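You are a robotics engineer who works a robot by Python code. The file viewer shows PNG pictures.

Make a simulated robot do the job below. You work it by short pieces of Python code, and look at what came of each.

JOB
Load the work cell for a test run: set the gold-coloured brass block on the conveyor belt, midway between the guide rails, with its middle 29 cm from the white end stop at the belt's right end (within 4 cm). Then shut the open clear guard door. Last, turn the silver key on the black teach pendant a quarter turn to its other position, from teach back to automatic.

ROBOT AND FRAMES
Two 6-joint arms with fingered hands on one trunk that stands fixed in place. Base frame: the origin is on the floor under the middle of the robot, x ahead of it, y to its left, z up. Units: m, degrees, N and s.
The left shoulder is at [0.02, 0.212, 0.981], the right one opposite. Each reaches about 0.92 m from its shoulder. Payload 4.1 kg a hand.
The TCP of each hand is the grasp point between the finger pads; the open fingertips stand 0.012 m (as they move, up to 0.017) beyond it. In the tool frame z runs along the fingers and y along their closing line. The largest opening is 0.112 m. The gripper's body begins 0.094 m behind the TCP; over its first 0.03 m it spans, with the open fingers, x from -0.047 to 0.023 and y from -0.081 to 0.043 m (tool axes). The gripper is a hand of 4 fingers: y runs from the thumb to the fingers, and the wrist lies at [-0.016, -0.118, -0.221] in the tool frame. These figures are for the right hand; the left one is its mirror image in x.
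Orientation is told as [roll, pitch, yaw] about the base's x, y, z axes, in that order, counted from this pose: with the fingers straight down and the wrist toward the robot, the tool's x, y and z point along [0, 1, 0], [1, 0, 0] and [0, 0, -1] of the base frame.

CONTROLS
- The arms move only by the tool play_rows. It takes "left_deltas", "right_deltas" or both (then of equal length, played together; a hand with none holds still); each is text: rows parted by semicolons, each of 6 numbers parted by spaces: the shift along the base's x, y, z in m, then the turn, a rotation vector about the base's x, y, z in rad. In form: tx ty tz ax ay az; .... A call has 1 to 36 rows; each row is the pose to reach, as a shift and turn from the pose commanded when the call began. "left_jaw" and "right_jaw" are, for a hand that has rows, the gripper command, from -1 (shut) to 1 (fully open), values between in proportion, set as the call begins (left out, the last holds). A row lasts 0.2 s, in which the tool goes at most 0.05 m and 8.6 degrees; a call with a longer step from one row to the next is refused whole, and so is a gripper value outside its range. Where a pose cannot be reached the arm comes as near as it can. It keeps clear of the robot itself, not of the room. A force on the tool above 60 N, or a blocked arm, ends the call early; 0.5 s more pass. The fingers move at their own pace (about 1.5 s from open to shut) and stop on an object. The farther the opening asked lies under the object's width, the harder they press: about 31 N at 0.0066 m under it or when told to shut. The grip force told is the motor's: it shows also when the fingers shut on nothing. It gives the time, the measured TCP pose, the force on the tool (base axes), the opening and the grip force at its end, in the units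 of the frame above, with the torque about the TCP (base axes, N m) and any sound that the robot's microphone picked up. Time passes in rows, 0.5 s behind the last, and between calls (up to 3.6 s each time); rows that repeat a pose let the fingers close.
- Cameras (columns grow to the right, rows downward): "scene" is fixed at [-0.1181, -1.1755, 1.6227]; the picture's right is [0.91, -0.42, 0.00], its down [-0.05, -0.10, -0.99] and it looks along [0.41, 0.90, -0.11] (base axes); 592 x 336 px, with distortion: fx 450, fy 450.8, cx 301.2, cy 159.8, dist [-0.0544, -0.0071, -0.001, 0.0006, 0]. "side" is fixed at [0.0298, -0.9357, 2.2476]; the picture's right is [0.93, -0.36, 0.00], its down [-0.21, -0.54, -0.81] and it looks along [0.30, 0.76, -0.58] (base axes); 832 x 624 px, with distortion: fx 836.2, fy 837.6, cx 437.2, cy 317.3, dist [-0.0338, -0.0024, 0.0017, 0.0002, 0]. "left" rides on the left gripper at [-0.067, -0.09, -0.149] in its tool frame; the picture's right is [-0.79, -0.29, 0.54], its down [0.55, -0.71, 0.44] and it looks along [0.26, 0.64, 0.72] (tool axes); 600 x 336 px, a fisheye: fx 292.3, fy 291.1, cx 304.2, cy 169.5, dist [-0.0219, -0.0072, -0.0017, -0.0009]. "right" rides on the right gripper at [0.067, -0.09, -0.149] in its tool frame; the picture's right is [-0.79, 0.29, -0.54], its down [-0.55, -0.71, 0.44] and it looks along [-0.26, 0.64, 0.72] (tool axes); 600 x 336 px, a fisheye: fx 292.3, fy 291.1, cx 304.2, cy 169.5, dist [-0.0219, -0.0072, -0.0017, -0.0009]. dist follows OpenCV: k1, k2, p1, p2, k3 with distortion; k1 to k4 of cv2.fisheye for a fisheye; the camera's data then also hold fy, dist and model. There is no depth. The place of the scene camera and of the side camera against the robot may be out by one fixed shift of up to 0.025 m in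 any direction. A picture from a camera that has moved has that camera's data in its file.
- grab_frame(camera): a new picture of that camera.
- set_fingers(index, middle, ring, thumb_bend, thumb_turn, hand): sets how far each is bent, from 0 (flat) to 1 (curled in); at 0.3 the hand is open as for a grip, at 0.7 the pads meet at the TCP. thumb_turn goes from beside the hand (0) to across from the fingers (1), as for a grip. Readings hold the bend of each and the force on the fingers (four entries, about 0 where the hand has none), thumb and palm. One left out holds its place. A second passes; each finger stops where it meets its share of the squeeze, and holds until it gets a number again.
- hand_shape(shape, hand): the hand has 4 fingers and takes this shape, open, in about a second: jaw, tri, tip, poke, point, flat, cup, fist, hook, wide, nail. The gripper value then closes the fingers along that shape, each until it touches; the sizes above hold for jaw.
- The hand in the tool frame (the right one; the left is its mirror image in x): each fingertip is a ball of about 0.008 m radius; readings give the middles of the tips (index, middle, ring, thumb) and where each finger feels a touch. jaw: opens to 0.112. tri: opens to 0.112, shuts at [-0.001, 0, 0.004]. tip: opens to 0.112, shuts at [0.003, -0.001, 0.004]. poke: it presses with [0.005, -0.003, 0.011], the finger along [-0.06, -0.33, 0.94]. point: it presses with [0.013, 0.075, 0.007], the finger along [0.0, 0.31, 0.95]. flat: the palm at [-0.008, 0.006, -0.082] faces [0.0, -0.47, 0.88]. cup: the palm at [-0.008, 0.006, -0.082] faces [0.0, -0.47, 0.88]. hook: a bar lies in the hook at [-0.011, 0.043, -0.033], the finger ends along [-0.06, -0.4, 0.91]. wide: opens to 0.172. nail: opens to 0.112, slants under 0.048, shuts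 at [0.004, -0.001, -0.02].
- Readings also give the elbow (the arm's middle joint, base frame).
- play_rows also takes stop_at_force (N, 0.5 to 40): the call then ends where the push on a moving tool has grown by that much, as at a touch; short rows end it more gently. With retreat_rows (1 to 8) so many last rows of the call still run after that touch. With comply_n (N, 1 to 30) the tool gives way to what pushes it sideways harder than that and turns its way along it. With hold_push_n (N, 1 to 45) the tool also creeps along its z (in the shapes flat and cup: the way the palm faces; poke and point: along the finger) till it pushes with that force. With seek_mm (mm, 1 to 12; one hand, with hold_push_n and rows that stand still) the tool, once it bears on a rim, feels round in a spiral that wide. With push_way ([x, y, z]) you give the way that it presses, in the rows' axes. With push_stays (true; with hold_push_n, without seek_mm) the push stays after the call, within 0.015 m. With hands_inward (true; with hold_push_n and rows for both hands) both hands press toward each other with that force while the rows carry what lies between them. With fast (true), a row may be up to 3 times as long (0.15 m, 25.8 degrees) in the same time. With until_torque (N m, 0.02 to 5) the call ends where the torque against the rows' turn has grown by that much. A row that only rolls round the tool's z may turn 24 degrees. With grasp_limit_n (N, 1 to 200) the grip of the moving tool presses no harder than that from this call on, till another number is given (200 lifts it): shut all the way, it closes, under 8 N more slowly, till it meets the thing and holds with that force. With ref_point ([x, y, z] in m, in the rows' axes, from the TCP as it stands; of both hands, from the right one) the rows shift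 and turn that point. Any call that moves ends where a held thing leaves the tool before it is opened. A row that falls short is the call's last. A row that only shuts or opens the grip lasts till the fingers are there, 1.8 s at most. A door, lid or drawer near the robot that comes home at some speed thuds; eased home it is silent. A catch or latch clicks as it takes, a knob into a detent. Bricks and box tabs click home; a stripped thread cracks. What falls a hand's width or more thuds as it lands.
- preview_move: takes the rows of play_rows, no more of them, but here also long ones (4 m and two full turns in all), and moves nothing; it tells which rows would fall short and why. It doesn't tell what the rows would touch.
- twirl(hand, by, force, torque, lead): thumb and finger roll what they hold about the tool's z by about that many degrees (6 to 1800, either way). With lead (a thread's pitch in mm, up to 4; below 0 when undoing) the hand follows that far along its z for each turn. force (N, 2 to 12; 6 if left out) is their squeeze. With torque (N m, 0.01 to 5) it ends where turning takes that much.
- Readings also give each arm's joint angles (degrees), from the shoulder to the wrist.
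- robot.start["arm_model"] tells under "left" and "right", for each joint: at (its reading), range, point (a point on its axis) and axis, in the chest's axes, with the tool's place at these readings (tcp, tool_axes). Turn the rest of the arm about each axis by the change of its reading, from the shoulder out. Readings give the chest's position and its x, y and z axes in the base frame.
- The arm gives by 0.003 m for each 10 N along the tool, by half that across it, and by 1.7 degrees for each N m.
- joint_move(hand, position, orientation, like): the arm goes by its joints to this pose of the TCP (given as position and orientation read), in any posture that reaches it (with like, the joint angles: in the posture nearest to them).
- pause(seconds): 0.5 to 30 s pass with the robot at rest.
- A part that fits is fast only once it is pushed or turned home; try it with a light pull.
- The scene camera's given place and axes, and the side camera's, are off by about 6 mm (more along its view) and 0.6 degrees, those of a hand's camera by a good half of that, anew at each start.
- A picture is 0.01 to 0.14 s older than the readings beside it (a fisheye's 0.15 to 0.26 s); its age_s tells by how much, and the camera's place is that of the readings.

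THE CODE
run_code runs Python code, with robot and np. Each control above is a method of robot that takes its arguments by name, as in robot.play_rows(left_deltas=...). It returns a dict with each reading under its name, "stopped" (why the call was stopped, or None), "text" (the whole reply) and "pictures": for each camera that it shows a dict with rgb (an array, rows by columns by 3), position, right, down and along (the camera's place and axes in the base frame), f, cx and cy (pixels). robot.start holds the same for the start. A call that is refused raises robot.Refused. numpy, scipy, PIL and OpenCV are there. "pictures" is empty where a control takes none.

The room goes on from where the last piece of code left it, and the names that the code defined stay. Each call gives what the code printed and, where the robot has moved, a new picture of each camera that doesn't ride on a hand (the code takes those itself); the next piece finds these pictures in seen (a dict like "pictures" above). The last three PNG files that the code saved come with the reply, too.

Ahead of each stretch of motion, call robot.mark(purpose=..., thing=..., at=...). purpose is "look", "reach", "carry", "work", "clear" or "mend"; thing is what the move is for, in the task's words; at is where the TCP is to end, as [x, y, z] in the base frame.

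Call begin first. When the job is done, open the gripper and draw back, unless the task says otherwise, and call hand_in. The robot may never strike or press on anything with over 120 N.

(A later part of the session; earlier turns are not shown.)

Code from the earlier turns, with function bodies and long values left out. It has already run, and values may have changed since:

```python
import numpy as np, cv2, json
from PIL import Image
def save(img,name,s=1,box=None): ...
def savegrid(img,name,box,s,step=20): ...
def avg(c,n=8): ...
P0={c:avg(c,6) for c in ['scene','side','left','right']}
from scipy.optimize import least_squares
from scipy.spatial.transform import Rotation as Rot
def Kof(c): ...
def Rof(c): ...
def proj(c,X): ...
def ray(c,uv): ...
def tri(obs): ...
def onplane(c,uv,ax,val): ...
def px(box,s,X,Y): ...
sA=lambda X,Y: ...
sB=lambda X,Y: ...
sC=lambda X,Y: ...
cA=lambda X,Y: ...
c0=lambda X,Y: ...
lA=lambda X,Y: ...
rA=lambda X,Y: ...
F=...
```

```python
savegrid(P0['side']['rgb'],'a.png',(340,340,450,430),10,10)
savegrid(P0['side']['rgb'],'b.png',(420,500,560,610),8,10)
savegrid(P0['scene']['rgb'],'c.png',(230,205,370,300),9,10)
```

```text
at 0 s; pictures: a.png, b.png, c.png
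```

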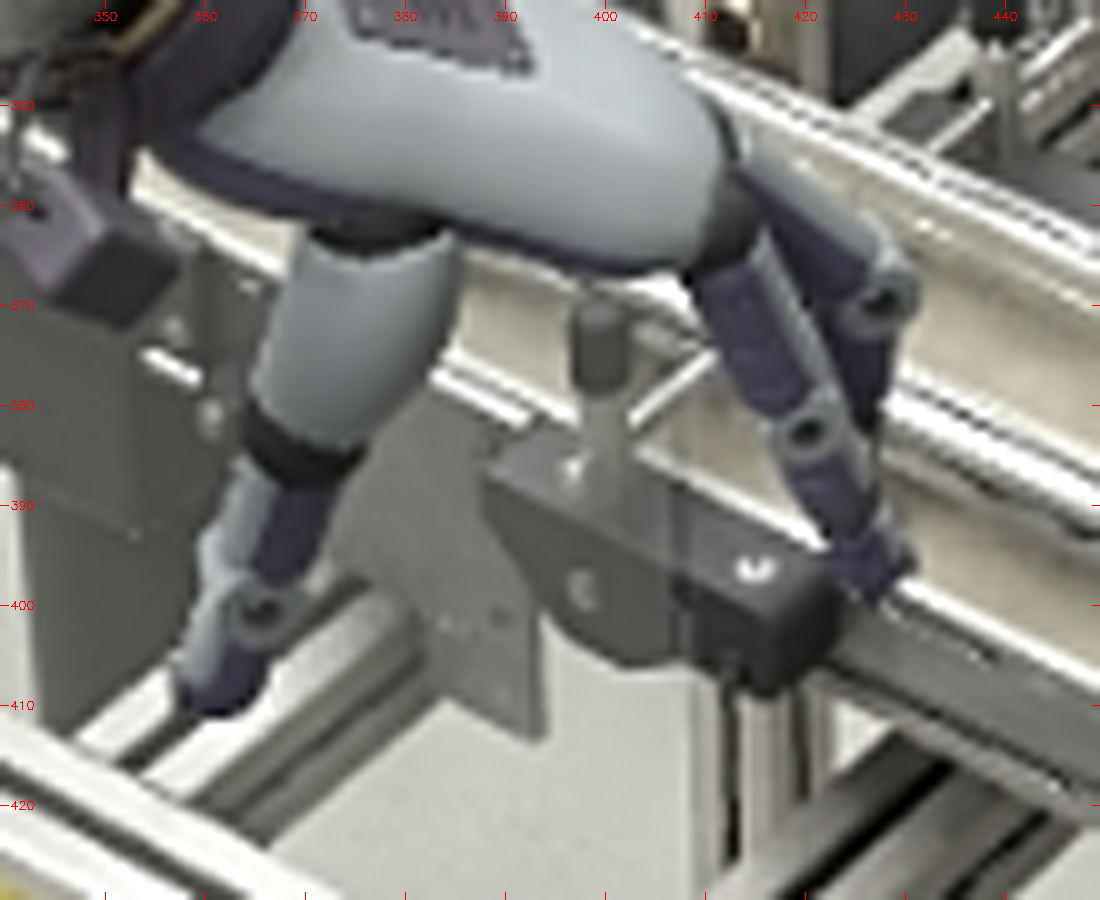

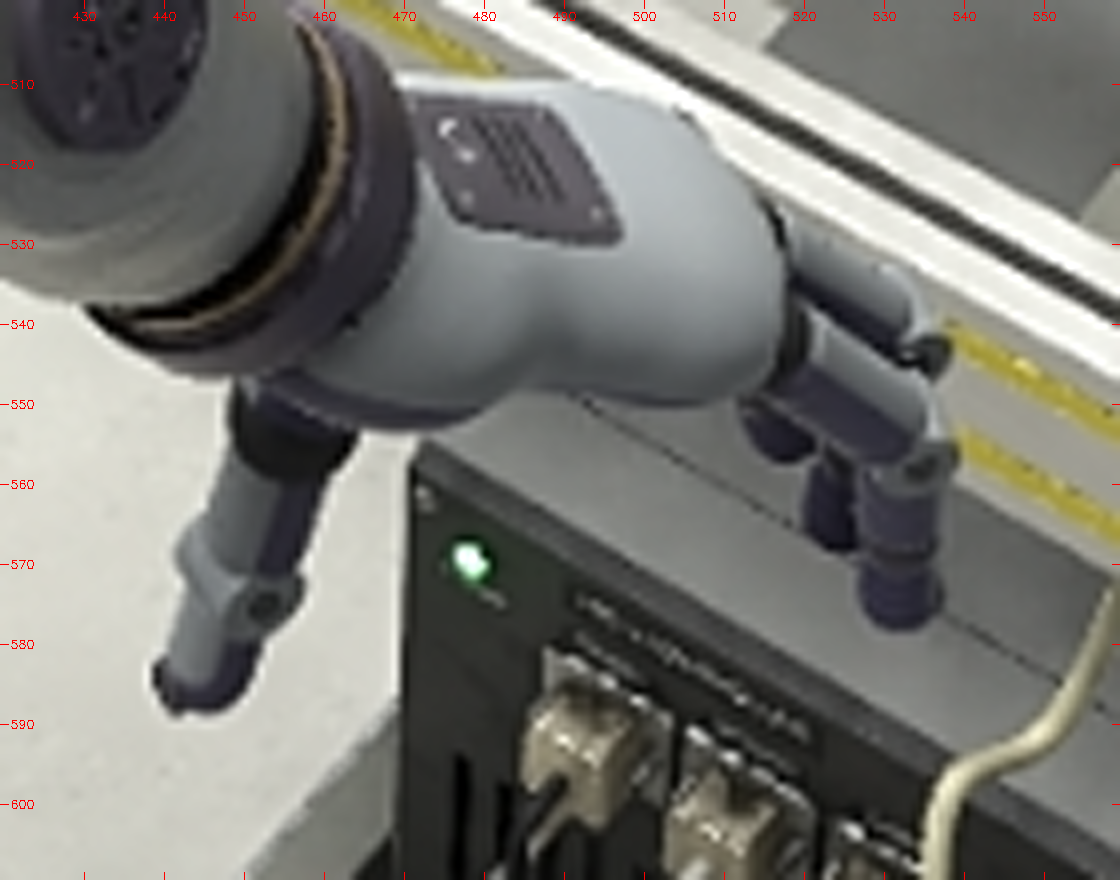

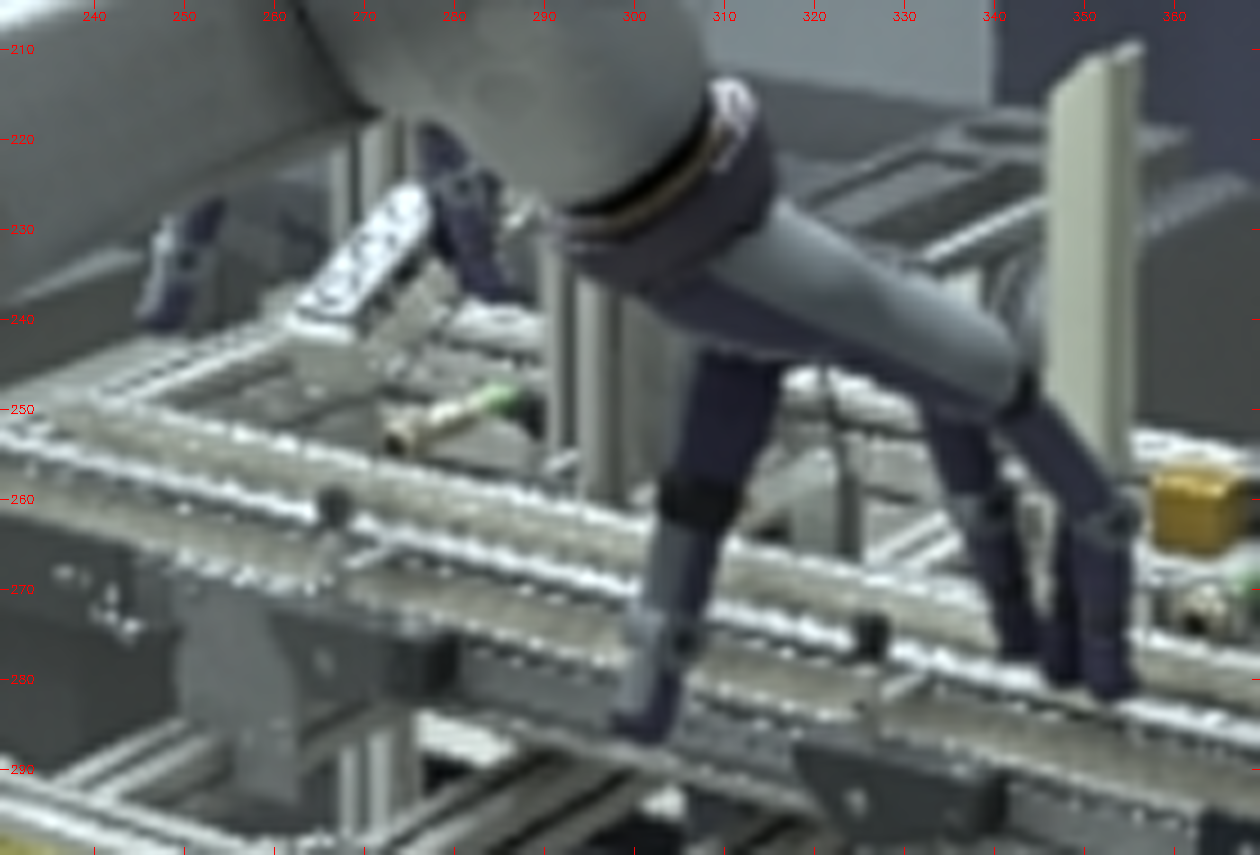

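```python
R0=np.array([[0,1,0],[1,0,0],[0,0,-1.]]).T
def Rtool(o): return Rot.from_euler('xyz',o,degrees=True).as_matrix()@R0
def tipsof(r,h): return np.array(r[h+'_position'])+np.array(r[h+'_fingertips'])@Rtool(r[h+'_orientation']).T
tl=tipsof(robot.start,'left'); tr=tipsof(robot.start,'right')
known=[('side',tl[3],(361.7,406.7)),('side',tl[0],(426.3,395.5)),('side',tr[3],(445.1,583.3)),('side',tr[0],(517,552.6)),('side',tr[1],(524.7,563.5)),('side',tr[2],(532,573.5)),
('scene',tr[3],(301.2,284.3)),('scene',tr[0],(343.4,274.8)),('scene',tr[1],(347.6,278)),('scene',tr[2],(352.8,279.5)),('scene',tl[3],(247.5,239.2)),('scene',tl[0],(283.9,235.8))]
for h,t in (('left',tl),('right',tr)): print(h,proj(P0[h],t)*2)
cc=lambda X,Y:px((230,205),9,X,Y); sa=lambda X,Y:px((340,340),10,X,Y)
F['knob1']=dict(side=sA(305,625),scene=cc(872,637))
F['knob2']=dict(side=sa(601,346),scene=cc(334,507))
F['brk2_bolt']=dict(side=sa(584,590),scene=cc(324,662))
F['green3']=dict(side=sC(775,502),scene=cc(503,399))
F['led']=dict(side=px((420,500),8,469,561),right=rA(306,556),left=px((0,0),2,767,491))
def adj(c,p,shift=np.zeros(3)):
    c=dict(c); Rr=Rot.from_rotvec(p[3:6]).as_matrix()
    c['position']=np.array(c['position'])+p[:3]+shift
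    for k in ('right','down','along'): c[k]=Rr@np.array(c[k])
    return c
names=['side','scene','left','right']
def BA(F,known):
    keys=list(F); X0=[tri([(P0[c],np.array(uv)) for c,uv in F[k].items()])[0] for k in keys]
    def cams(v): return {n:adj(P0[n],v[3+6*i:9+6*i],v[:3] if i<2 else np.zeros(3)) for i,n in enumerate(names)}
    def res(v):
        C=cams(v); r=[v[:3]/0.012]
        for i in range(4):
            s=(0.004,np.radians(0.4)) if i<2 else (0.0025,np.radians(0.3))
            r+= [v[3+6*i:6+6*i]/s[0], v[6+6*i:9+6*i]/s[1]]
        for c,X,uv in known: r.append((proj(C[c],X)[0]-uv)/0.8)
        for j,k in enumerate(keys):
            for c,uv in F[k].items(): r.append((proj(C[c],v[27+3*j:30+3*j])[0]-uv)/0.5)
        return np.concatenate(r)
    s=least_squares(res,np.concatenate([np.zeros(27)]+X0),loss='soft_l1')
    return cams(s.x),s.x
C,v=BA(F,known)
print(v[:3]); print(v[3:27].reshape(4,6)*[1,1,1,57.3,57.3,57.3])
W={}
for k,o in F.items():
    X,r=tri([(C[c],np.array(uv)) for c,uv in o.items()]); W[k]=X; print(k,X,np.round(r,1))
for c,X,uv in known: print(c,(proj(C[c],X)[0]-uv).round(1))
```

```text
left [[592.575  307.1057]
 [548.9023 336.2895]
 [496.8404 366.4554]
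 [682.6423 643.4846]]
right [[616.9467 305.0723]
 [662.5496 339.7085]
 [712.3416 365.711 ]
 [526.6449 641.6835]]
[ 0.005  -0.0032 -0.0123]
[[ 0.0008  0.0001  0.0005 -0.2063  0.1644 -0.0622]
 [-0.0003 -0.0005 -0.0016  0.0786 -0.0123 -0.0114]
 [-0.0002 -0.0002 -0.0002  0.07   -0.1162  0.0336]
 [ 0.0023  0.0001 -0.0025 -0.4874  0.0724 -0.2163]]
bolt1 [0.7463 0.1173 0.9309] [-0.1  0.  -0.2  0.4 -0.1 -0.1  0.1 -0.2]
bolt2 [0.77   0.0795 0.9243] [ 0.  -0.1 -0.1  0.1 -0.1 -0.2 -0.   0.2]
bolt3 [0.7937 0.0392 0.9232] [ 0.1  0.2  0.1 -0.2]
brk_bolt [0.6393 0.2481 0.9242] [-0.2  0.2 -0.1 -0.  -0.1 -0.   0.2 -0. ]
brk_top [0.6728 0.2181 0.9459] [ 0.  -0.1  0.  -0.  -0.   0.1]
plate_tl [0.7369 0.1377 0.9469] [ 0.   0.3  0.1 -0.8  0.   0.4  0.3 -0. ]
plate_bl [0.7388 0.1378 0.8976] [ 0.4 -0.2  0.2 -0.1  0.6  0.3 -0.4 -0.4]
block [0.8634 0.3364 0.9898] [ 0.   0.6 -0.1 -0.  -0.5 -0.1]
green [0.851  0.2783 0.9738] [ 0.1 -0.2 -0.1 -0.2  0.2  0.2]
stop [0.8546 0.066  0.9689] [-0.7 -1.  -0.7  1.1]
post1_bot [0.7242 0.196  0.9674] [-0.   0.1 -0.1 -0. ]
post2_bot [0.7941 0.0794 0.9692] [-0.1 -0.3  0.2  0.   0.  -0.1  0.   0.3]
post2_botL [0.782  0.101  0.9676] [-0.1  0.2  0.3  0.3 -0.  -0.2 -0.3 -0.3]
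post1_top [0.6985 0.1939 1.2445] [ 0.   0.3  0.4 -3.6  0.8  0.9]
post2_top [0.7859 0.1048 1.2417] [-0.2 -0.   0.4 -0. ]
key [ 0.7783 -0.2046  1.4247] [-0.1 -0.   0.1 -0. ]
estop [ 0.8227 -0.3071  1.4256] [ 0.1  0.  -0.2  0. ]
catch [0.5078 0.3115 0.8833] [ 0.1  0.   0.2 -0.1 -0.5  0. ]
h_top [ 0.4645 -0.4242  1.6295] [ 0.  0. -0.  0.]
h_bot [ 0.4657 -0.4241  1.4992] [ 0.1  0.  -0.3  0. ]
knob1 [0.648  0.2535 0.9922] [ 0.1  0.  -0.2 -0. ]
knob2 [0.4998 0.4917 0.9948] [-0.1 -0.   0.2  0. ]
brk2_bolt [0.4932 0.4906 0.9228] [-0.  -0.   0.1  0. ]
green3 [0.653  0.668  0.9745] [ 0.3  0.  -0.6 -0. ]
led [0.6368 0.3111 0.4341] [-0.  -0.1  0.2  0.2 -0.   0.1]
side [-0.4  0.4]
side [ 0.1 -0.2]
side [ 0.  -0.4]
side [ 1.1 -0.4]
side [-0.5  0.2]
side [-0.5  0.1]
scene [ 0.1 -0.3]
scene [0.2 0.4]
scene [0.3 0.2]
scene [0.  0.3]
scene [0.4 0.1]
scene [0.5 0.5]
at 0 s; pictures: none, as the robot has not moved
```

```python
savegrid(P0['side']['rgb'],'a.png',(170,0,480,300),4,20)
savegrid(P0['side']['rgb'],'b.png',(540,0,832,624),2,20)
savegrid(P0['scene']['rgb'],'c.png',(160,0,500,200),4,20)
```

```text
at 0 s; pictures: a.png, b.png, c.png
```

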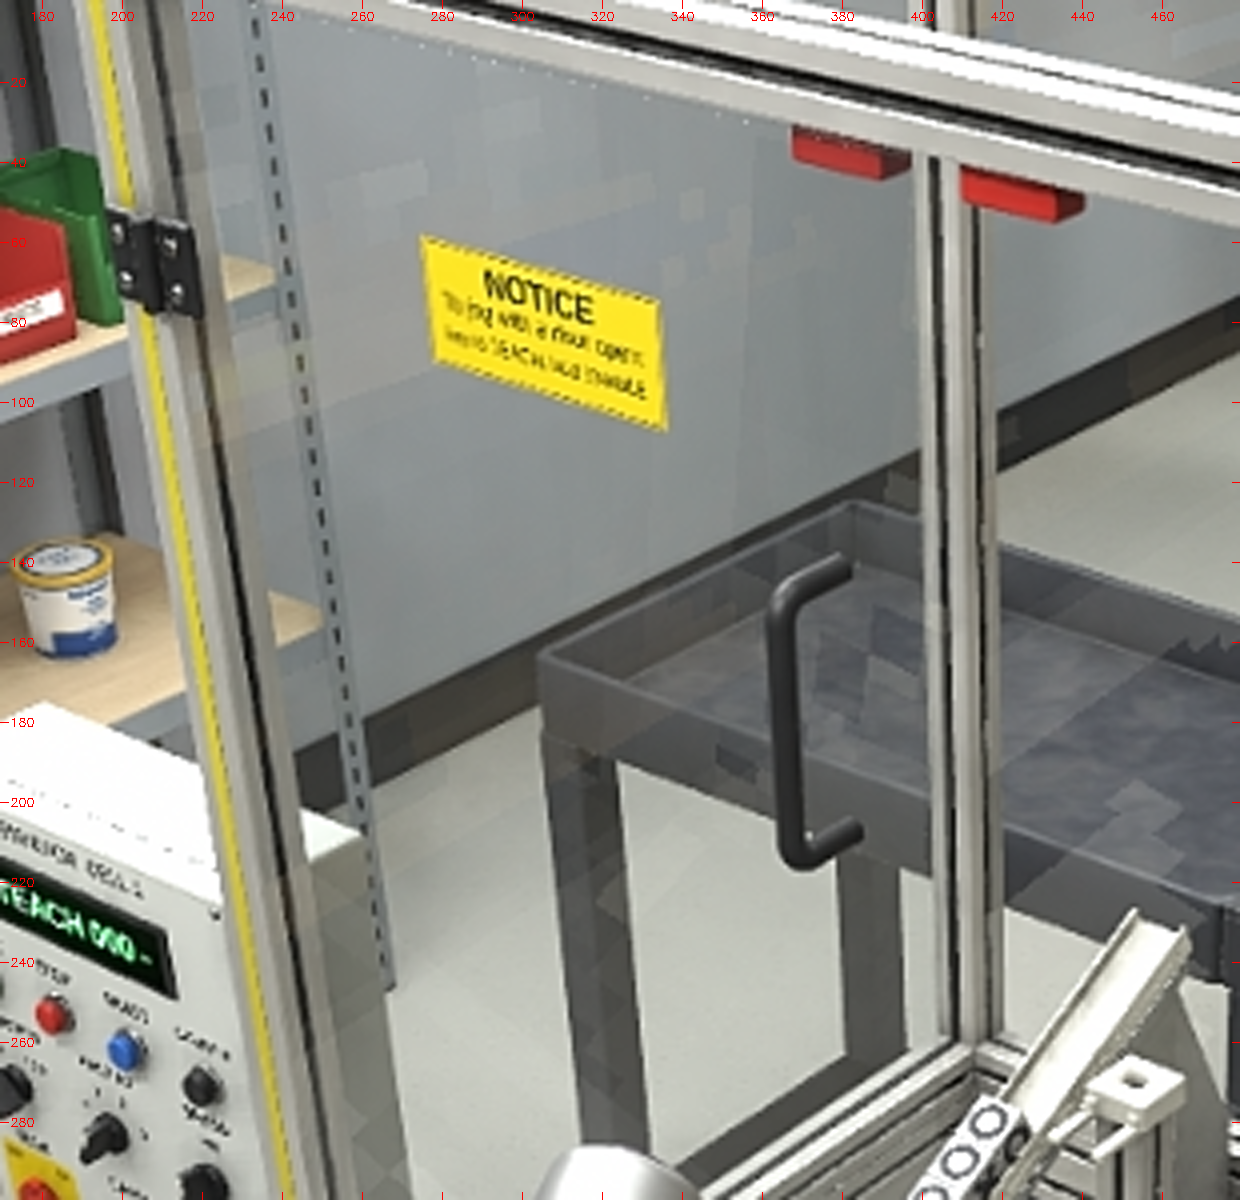

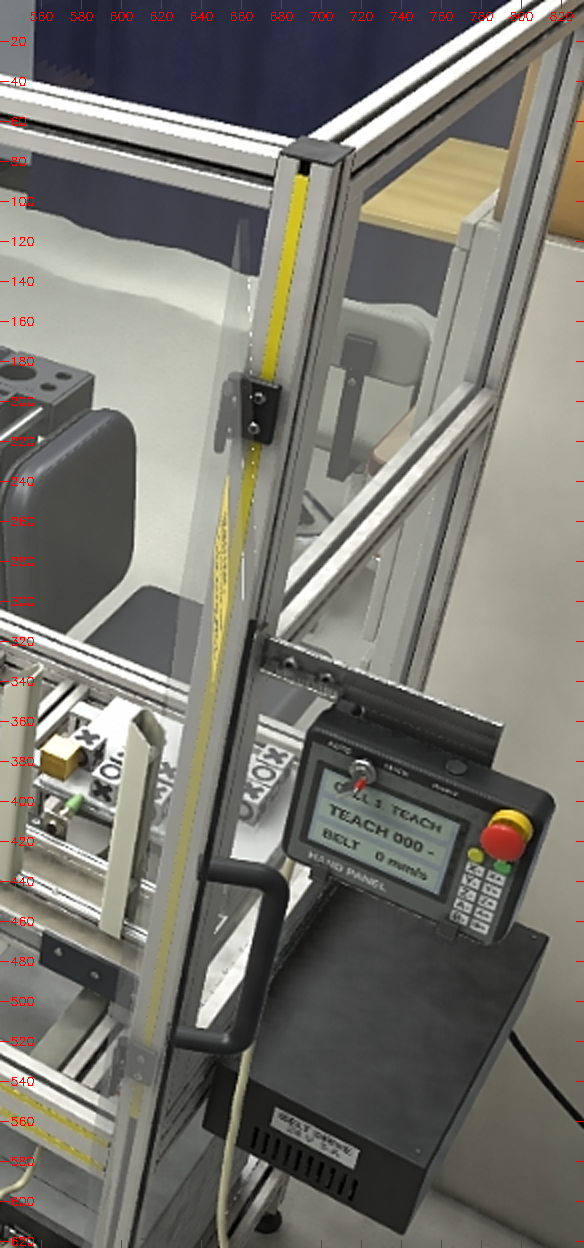

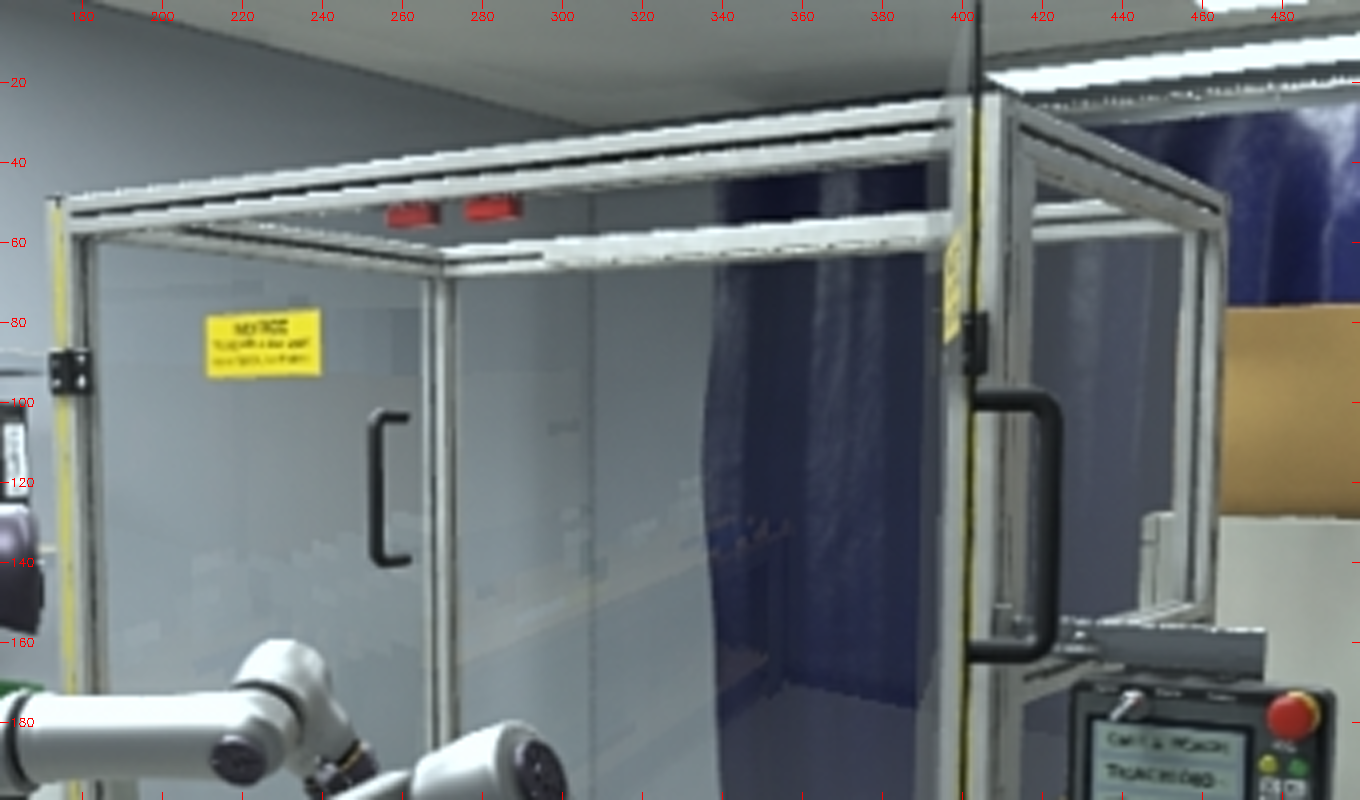

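```python
s1=lambda X,Y:px((170,0),4,X,Y); s2=lambda X,Y:px((540,0),2,X,Y); c1=lambda X,Y:px((160,0),4,X,Y)
F.update({
'Lhinge':dict(side=s1(150,263),scene=c1(69,372)),
'Lh_top':dict(side=s1(843,565),scene=c1(406,417)),
'Lh_bot':dict(side=s1(855,828),scene=c1(408,559)),
'Lh_top_out':dict(side=s1(781,600),scene=c1(375,422)),
'redL':dict(side=s1(850,155),scene=c1(413,215)),
'redR':dict(side=s1(1020,195),scene=c1(493,207)),
'not_tl':dict(side=s1(420,235),scene=c1(206,316)),
'not_br':dict(side=s1(668,431),scene=c1(321,374)),
'not_tr':dict(side=s1(660,299),scene=c1(319,307)),
'not_bl':dict(side=s1(434,361),scene=c1(208,378)),
'Rhinge':dict(side=s2(238,410),scene=c1(968,343)),
'Rhinge_lo':dict(side=s2(122,1060),scene=cA(675,838),right=rA(945,275),left=lA(1240,150)),
'Rh_out_top':dict(side=s2(275,880),scene=c1(1050,405)),
'Rh_out_bot':dict(side=s2(238,1038),scene=c1(1045,648)),
'Rtop':dict(side=s2(316,152),scene=c1(990,88)),
})
ang=np.radians(-58.6); U=np.array([np.cos(ang),np.sin(ang),0]); Wd=np.array([-np.sin(ang),np.cos(ang),0]); Z=np.array([0,0,1.])
RC=np.array([U,Wd,Z])
def cell(X): return np.array(X)@RC.T
def base(x): return np.array(x)@RC
for k,o in F.items():
    X,r=tri([(C[c],np.array(uv)) for c,uv in o.items()]); W[k]=X; print(k,X,'cell',cell(X),np.round(r,1))
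print(cell([0.02,0.212,0.981]),cell([0.02,-0.212,0.981]))
for h in ('left','right'): print(h,cell(robot.start[h+'_position']),cell(robot.start[h+'_elbow']))
```

```text
bolt1 [0.7463 0.1173 0.9309] cell [0.2888 0.6981 0.9309] [-0.1  0.  -0.2  0.4 -0.1 -0.1  0.1 -0.2]
bolt2 [0.77   0.0795 0.9243] cell [0.3333 0.6986 0.9243] [ 0.  -0.1 -0.1  0.1 -0.1 -0.2 -0.   0.2]
bolt3 [0.7937 0.0392 0.9232] cell [0.3801 0.6979 0.9232] [ 0.1  0.2  0.1 -0.2]
brk_bolt [0.6393 0.2481 0.9242] cell [0.1214 0.6749 0.9242] [-0.2  0.2 -0.1 -0.  -0.1 -0.   0.2 -0. ]
brk_top [0.6728 0.2181 0.9459] cell [0.1643 0.6879 0.9459] [ 0.  -0.1  0.  -0.  -0.   0.1]
plate_tl [0.7369 0.1377 0.9469] cell [0.2665 0.7007 0.9469] [ 0.   0.3  0.1 -0.8  0.   0.4  0.3 -0. ]
plate_bl [0.7388 0.1378 0.8976] cell [0.2673 0.7024 0.8976] [ 0.4 -0.2  0.2 -0.1  0.6  0.3 -0.4 -0.4]
block [0.8634 0.3364 0.9898] cell [0.1627 0.9123 0.9898] [ 0.   0.6 -0.1 -0.  -0.5 -0.1]
green [0.851  0.2783 0.9738] cell [0.2058 0.8714 0.9738] [ 0.1 -0.2 -0.1 -0.2  0.2  0.2]
stop [0.8546 0.066  0.9689] cell [0.3889 0.7638 0.9689] [-0.7 -1.  -0.7  1.1]
post1_bot [0.7242 0.196  0.9674] cell [0.21   0.7202 0.9674] [-0.   0.1 -0.1 -0. ]
post2_bot [0.7941 0.0794 0.9692] cell [0.346  0.7192 0.9692] [-0.1 -0.3  0.2  0.   0.  -0.1  0.   0.3]
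post2_botL [0.782  0.101  0.9676] cell [0.3212 0.72   0.9676] [-0.1  0.2  0.3  0.3 -0.  -0.2 -0.3 -0.3]
post1_top [0.6985 0.1939 1.2445] cell [0.1984 0.6972 1.2445] [ 0.   0.3  0.4 -3.6  0.8  0.9]
post2_top [0.7859 0.1048 1.2417] cell [0.32   0.7254 1.2417] [-0.2 -0.   0.4 -0. ]
key [ 0.7783 -0.2046  1.4247] cell [0.5801 0.5577 1.4247] [-0.1 -0.   0.1 -0. ]
estop [ 0.8227 -0.3071  1.4256] cell [0.6907 0.5422 1.4256] [ 0.1  0.  -0.2  0. ]
catch [0.5078 0.3115 0.8833] cell [-0.0013  0.5958  0.8833] [ 0.1  0.   0.2 -0.1 -0.5  0. ]
h_top [ 0.4645 -0.4242  1.6295] cell [0.6041 0.1754 1.6295] [ 0.  0. -0.  0.]
h_bot [ 0.4657 -0.4241  1.4992] cell [0.6046 0.1766 1.4992] [ 0.1  0.  -0.3  0. ]
knob1 [0.648  0.2535 0.9922] cell [0.1213 0.6852 0.9922] [ 0.1  0.  -0.2 -0. ]
knob2 [0.4998 0.4917 0.9948] cell [-0.1593  0.6828  0.9948] [-0.1 -0.   0.2  0. ]
brk2_bolt [0.4932 0.4906 0.9228] cell [-0.1618  0.6766  0.9228] [-0.  -0.   0.1  0. ]
green3 [0.653  0.668  0.9745] cell [-0.23    0.9054  0.9745] [ 0.3  0.  -0.6 -0. ]
led [0.6368 0.3111 0.4341] cell [0.0662 0.7057 0.4341] [-0.  -0.1  0.2  0.2 -0.   0.1]
Lhinge [0.2041 0.7516 1.6787] cell [-0.5352  0.5658  1.6787] [-0.1 -0.   0.3  0. ]
Lh_top [0.4439 0.3826 1.6286] cell [-0.0953  0.5782  1.6286] [-0.1 -0.   0.1  0. ]
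Lh_bot [0.4433 0.3795 1.4994] cell [-0.093   0.5761  1.4994] [-0.  -0.   0.1  0. ]
Lh_top_out [0.4101 0.3678 1.6237] cell [-0.1003  0.5417  1.6237] [-0.2 -0.   0.4  0. ]
redL [0.4531 0.3796 1.8094] cell [-0.0879  0.5845  1.8094] [-0.3 -0.   0.6  0.1]
redR [0.4991 0.3031 1.8101] cell [0.0013 0.584  1.8101] [-0.2 -0.   0.5  0. ]
not_tl [0.311  0.59   1.7289] cell [-0.3416  0.5729  1.7289] [-0.1 -0.   0.2  0. ]
not_br [0.3892 0.4627 1.6692] cell [-0.1922  0.5733  1.6692] [-0.1 -0.   0.3  0. ]
not_tr [0.3888 0.4599 1.7308] cell [-0.19    0.5715  1.7308] [-0.3 -0.   0.7  0.1]
not_bl [0.3111 0.59   1.6687] cell [-0.3415  0.5729  1.6687] [ 0.  0. -0. -0.]
Rhinge [ 0.7084 -0.0792  1.6791] cell [0.4367 0.5634 1.6791] [ 1.5  0.2 -3.2  0.1]
Rhinge_lo [ 0.7092 -0.0776  0.989 ] cell [0.4357 0.565  0.989 ] [ 3.2  0.1 -3.5 -1.4 -1.7  1.7 -0.2 -1.1]
Rh_out_top [ 0.4971 -0.4424  1.6262] cell [0.6366 0.1938 1.6262] [ 0.1  0.  -0.1  0. ]
Rh_out_bot [ 0.4988 -0.4404  1.501 ] cell [0.6358 0.1963 1.501 ] [ 0.3  0.  -0.5  0. ]
Rtop [ 0.7295 -0.0845  1.8645] cell [0.4522 0.5786 1.8645] [ 0.3  0.  -0.6  0. ]
[-0.1705  0.1275  0.981 ] [ 0.1914 -0.0934  0.981 ]
left [0.0252 0.4472 1.1828] [-0.2879  0.1897  1.3305]
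right [0.3862 0.2274 1.1824] [ 0.3025 -0.1679  1.3307]
at 0 s; pictures: none, as the robot has not moved
```

```python
savegrid(P0['side']['rgb'],'a.png',(545,345,625,430),14,10)
savegrid(P0['left']['rgb'],'b.png',(225,60,305,130),14,10)
savegrid(P0['scene']['rgb'],'c.png',(345,240,395,290),20,10)
```

```text
at 0 s; pictures: a.png, b.png, c.png
```

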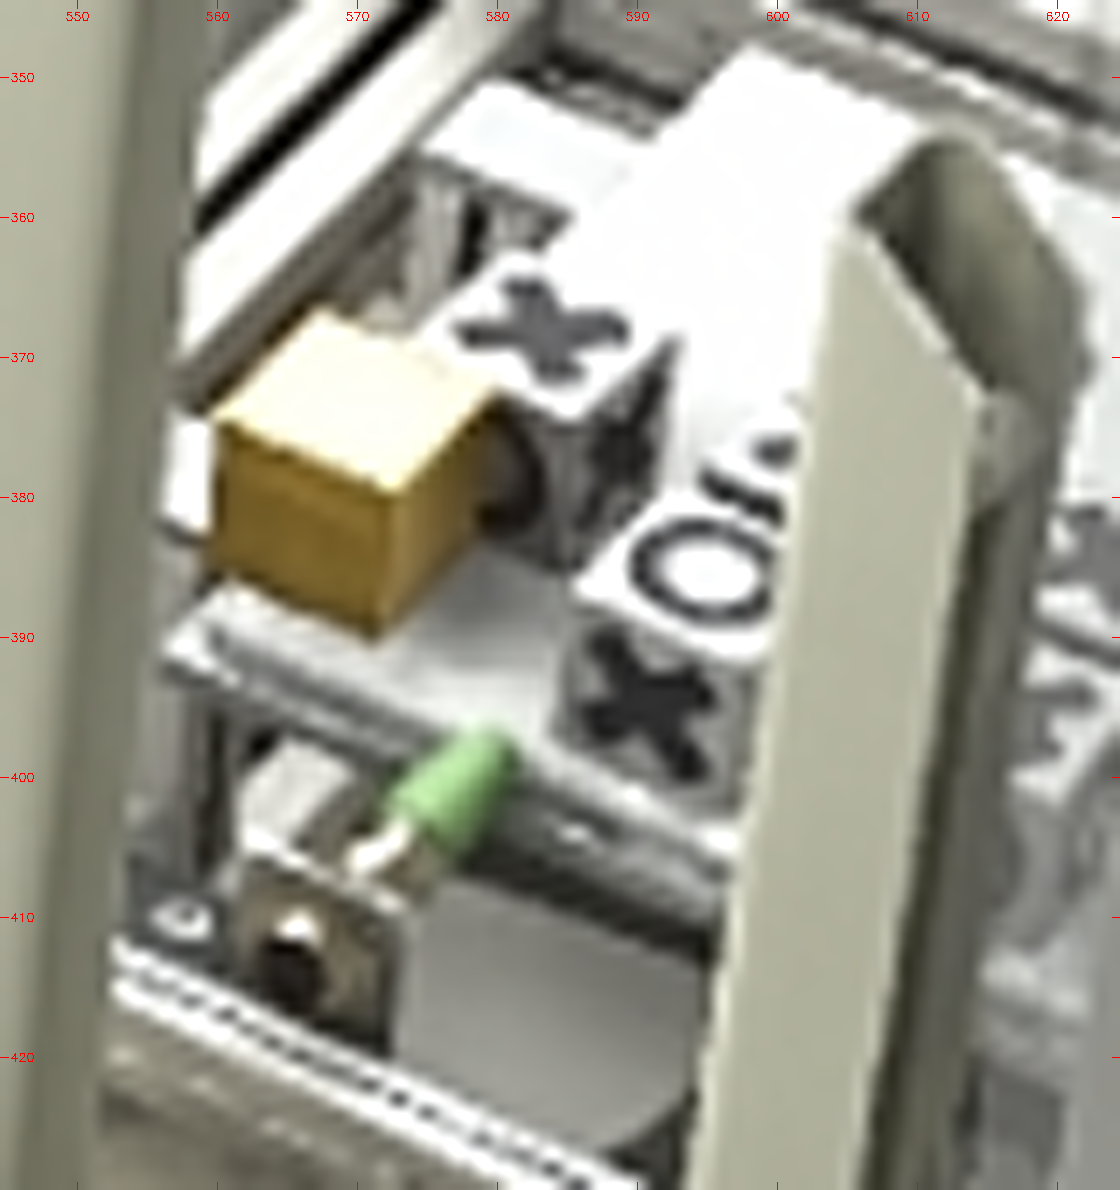

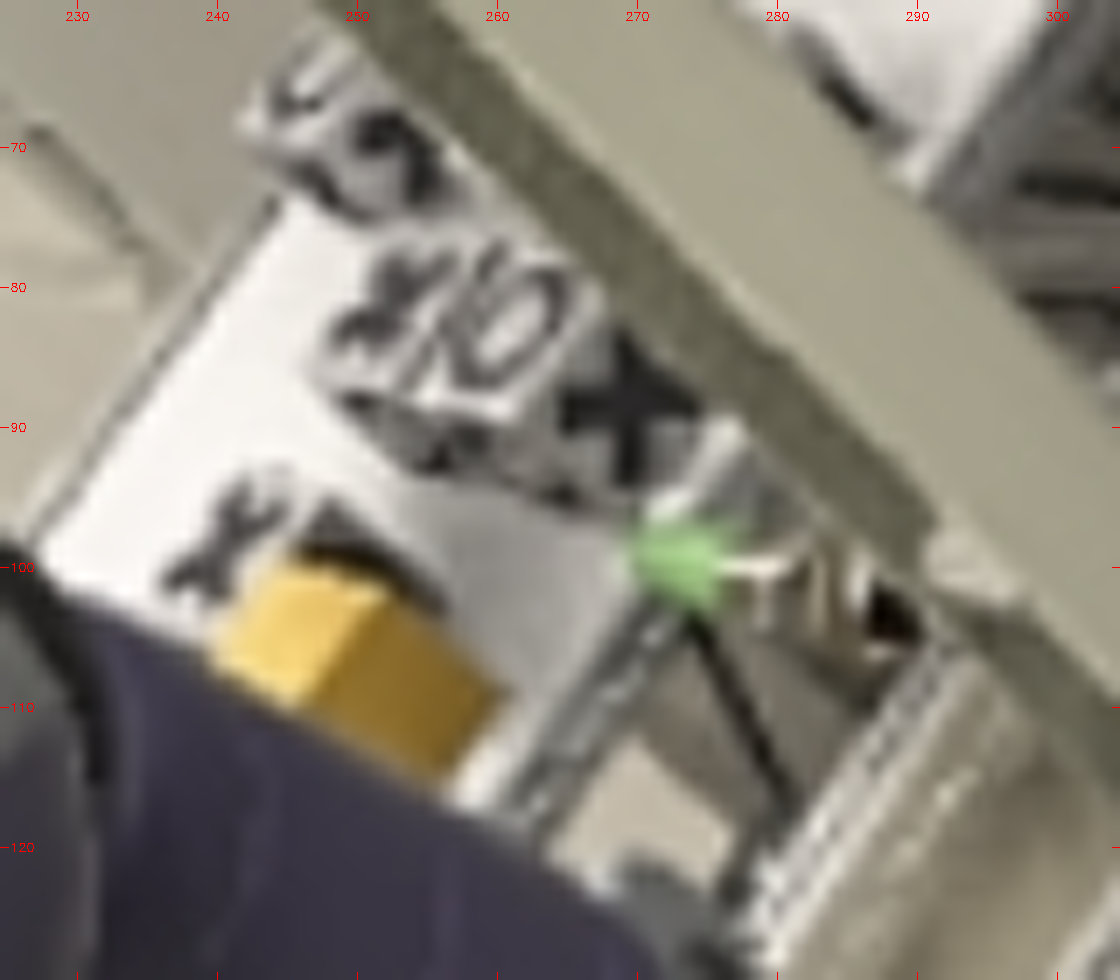

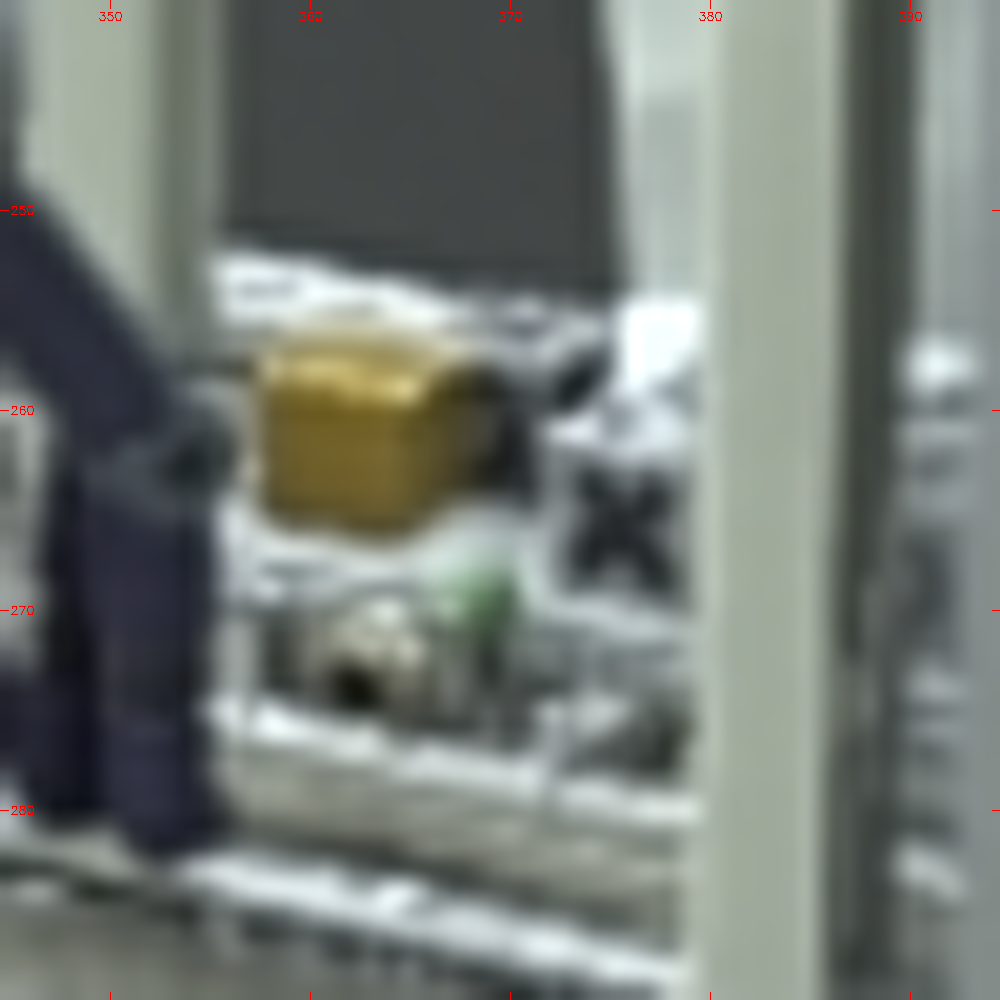

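```python
z1=lambda X,Y:px((545,345),14,X,Y); z2=lambda X,Y:px((225,60),14,X,Y); z3=lambda X,Y:px((345,240),20,X,Y)
def corner(p,s):
    c,sn=np.cos(p[6]),np.sin(p[6]); d=np.array(s)*p[3:6]/2
    return base(p[:3]+np.array([c*d[0]-sn*d[1],sn*d[0]+c*d[1],d[2]]))
ob=[('side',(-1,-1,1),z1(212,413)),('side',(1,-1,1),z1(392,490)),('side',(1,1,1),z1(503,386)),('side',(-1,1,1),z1(322,310)),('side',(1,-1,-1),z1(378,645)),('side',(-1,-1,-1),z1(203,570)),('side',(1,1,-1),z1(484,540)),
('left',(1,-1,1),z2(388,588)),('left',(1,1,1),z2(285,557)),('left',(-1,1,1),z2(205,660)),('left',(1,-1,-1),z2(512,692)),
('scene',(-1,-1,1),z3(255,370)),('scene',(-1,-1,-1),z3(256,522)),('scene',(1,-1,-1),z3(410,548)),('scene',(1,1,1),z3(485,350))]
s=least_squares(lambda p:np.concatenate([proj(C[c],corner(p,sg))[0]-uv for c,sg,uv in ob]),[0.163,0.912,0.99,0.033,0.033,0.033,0]); print(s.x,np.degrees(s.x[6]),s.fun.round(1))
blk=s.x; zt=blk[2]+blk[5]/2; zb=blk[2]-blk[5]/2
for n,uv,z in [('Xcube FR top',z1(570,415),zt),('Xcube BR top',z1(682,330),zt),('Xcube BL top',z1(508,250),zt),('Ocube FL top',z1(573,592),zt),('Ocube FL bot',z1(555,738),zb),('plate FL',z1(165,650),zb),('plate BL',z1(752,45),zb),('plate front',z1(735,860),zb)]:
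    print(n,cell(onplane(C['side'],uv,2,z)))
print('Ocube FL top',cell(tri([(C['side'],np.array(z1(573,592))),(C['left'],np.array(z2(515,418))),(C['scene'],np.array(z3(545,440)))])[0]))
# rectified views on the belt plane
def rect(c,z,ur=(-0.2,0.5),wr=(0.55,1.05),res=0.0005):
    us=np.arange(ur[0],ur[1],res); ws=np.arange(wr[1],wr[0],-res)
    UU,WW=np.meshgrid(us,ws); X=base(np.stack([UU.ravel(),WW.ravel(),np.full(UU.size,z)],1))
    uv=proj(c,X).reshape(len(ws),len(us),2).astype(np.float32)
    im=cv2.remap(c['rgb'],uv[...,0],uv[...,1],cv2.INTER_CUBIC).copy()
    st=0.05 if ur[1]-ur[0]>0.31 else 0.02
    for u in np.arange(np.ceil(ur[0]/st)*st,ur[1],st):
        X=int((u-ur[0])/res); cv2.line(im,(X,0),(X,10),(255,0,0),1); cv2.putText(im,'%.2f'%u,(X-15,22),0,0.4,(255,0,0),1)
        for w in np.arange(np.ceil(wr[0]/st)*st,wr[1],st): cv2.circle(im,(X,int((wr[1]-w)/res)),1,(255,0,0),-1)
    for w in np.arange(np.ceil(wr[0]/st)*st,wr[1],st):
        Y=int((wr[1]-w)/res); cv2.line(im,(0,Y),(10,Y),(255,0,0),1); cv2.putText(im,'%.2f'%w,(12,Y+4),0,0.4,(255,0,0),1)
    return im
for n,c in zip('abc',['side','left','right']): Image.fromarray(rect(C[c],0.965,wr=(0.62,0.92))).save(n+'.png')
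```

```text
[ 0.1617  0.913   0.9885  0.0309  0.0342  0.0322 -0.0426] -2.4423347477248467 [ 1.   0.5 -0.4  0.5 -0.4  0.6  1.1  0.6 -0.7  0.2  0.4 -0.  -0.4  0.3 -0.3 -0.9 -0.  -1.1 -2.1  2.1 -0.2 -0.4  0.4 -0.2  0.3 -0.2 -0.8  0.  -0.4  0.1]
Xcube FR top [0.1902 0.932  1.0046]
Xcube BR top [0.1942 0.9628 1.0046]
Xcube BL top [0.1607 0.964  1.0046]
Ocube FL top [0.2125 0.8928 1.0046]
Ocube FL bot [0.2122 0.8941 0.9724]
plate FL [0.1501 0.8746 0.9724]
plate BL [0.1494 1.0777 0.9724]
plate front [0.25   0.8854 0.9724]
Ocube FL top [0.2107 0.8956 1.0017]
at 0 s; pictures: a.png, b.png, c.png
```

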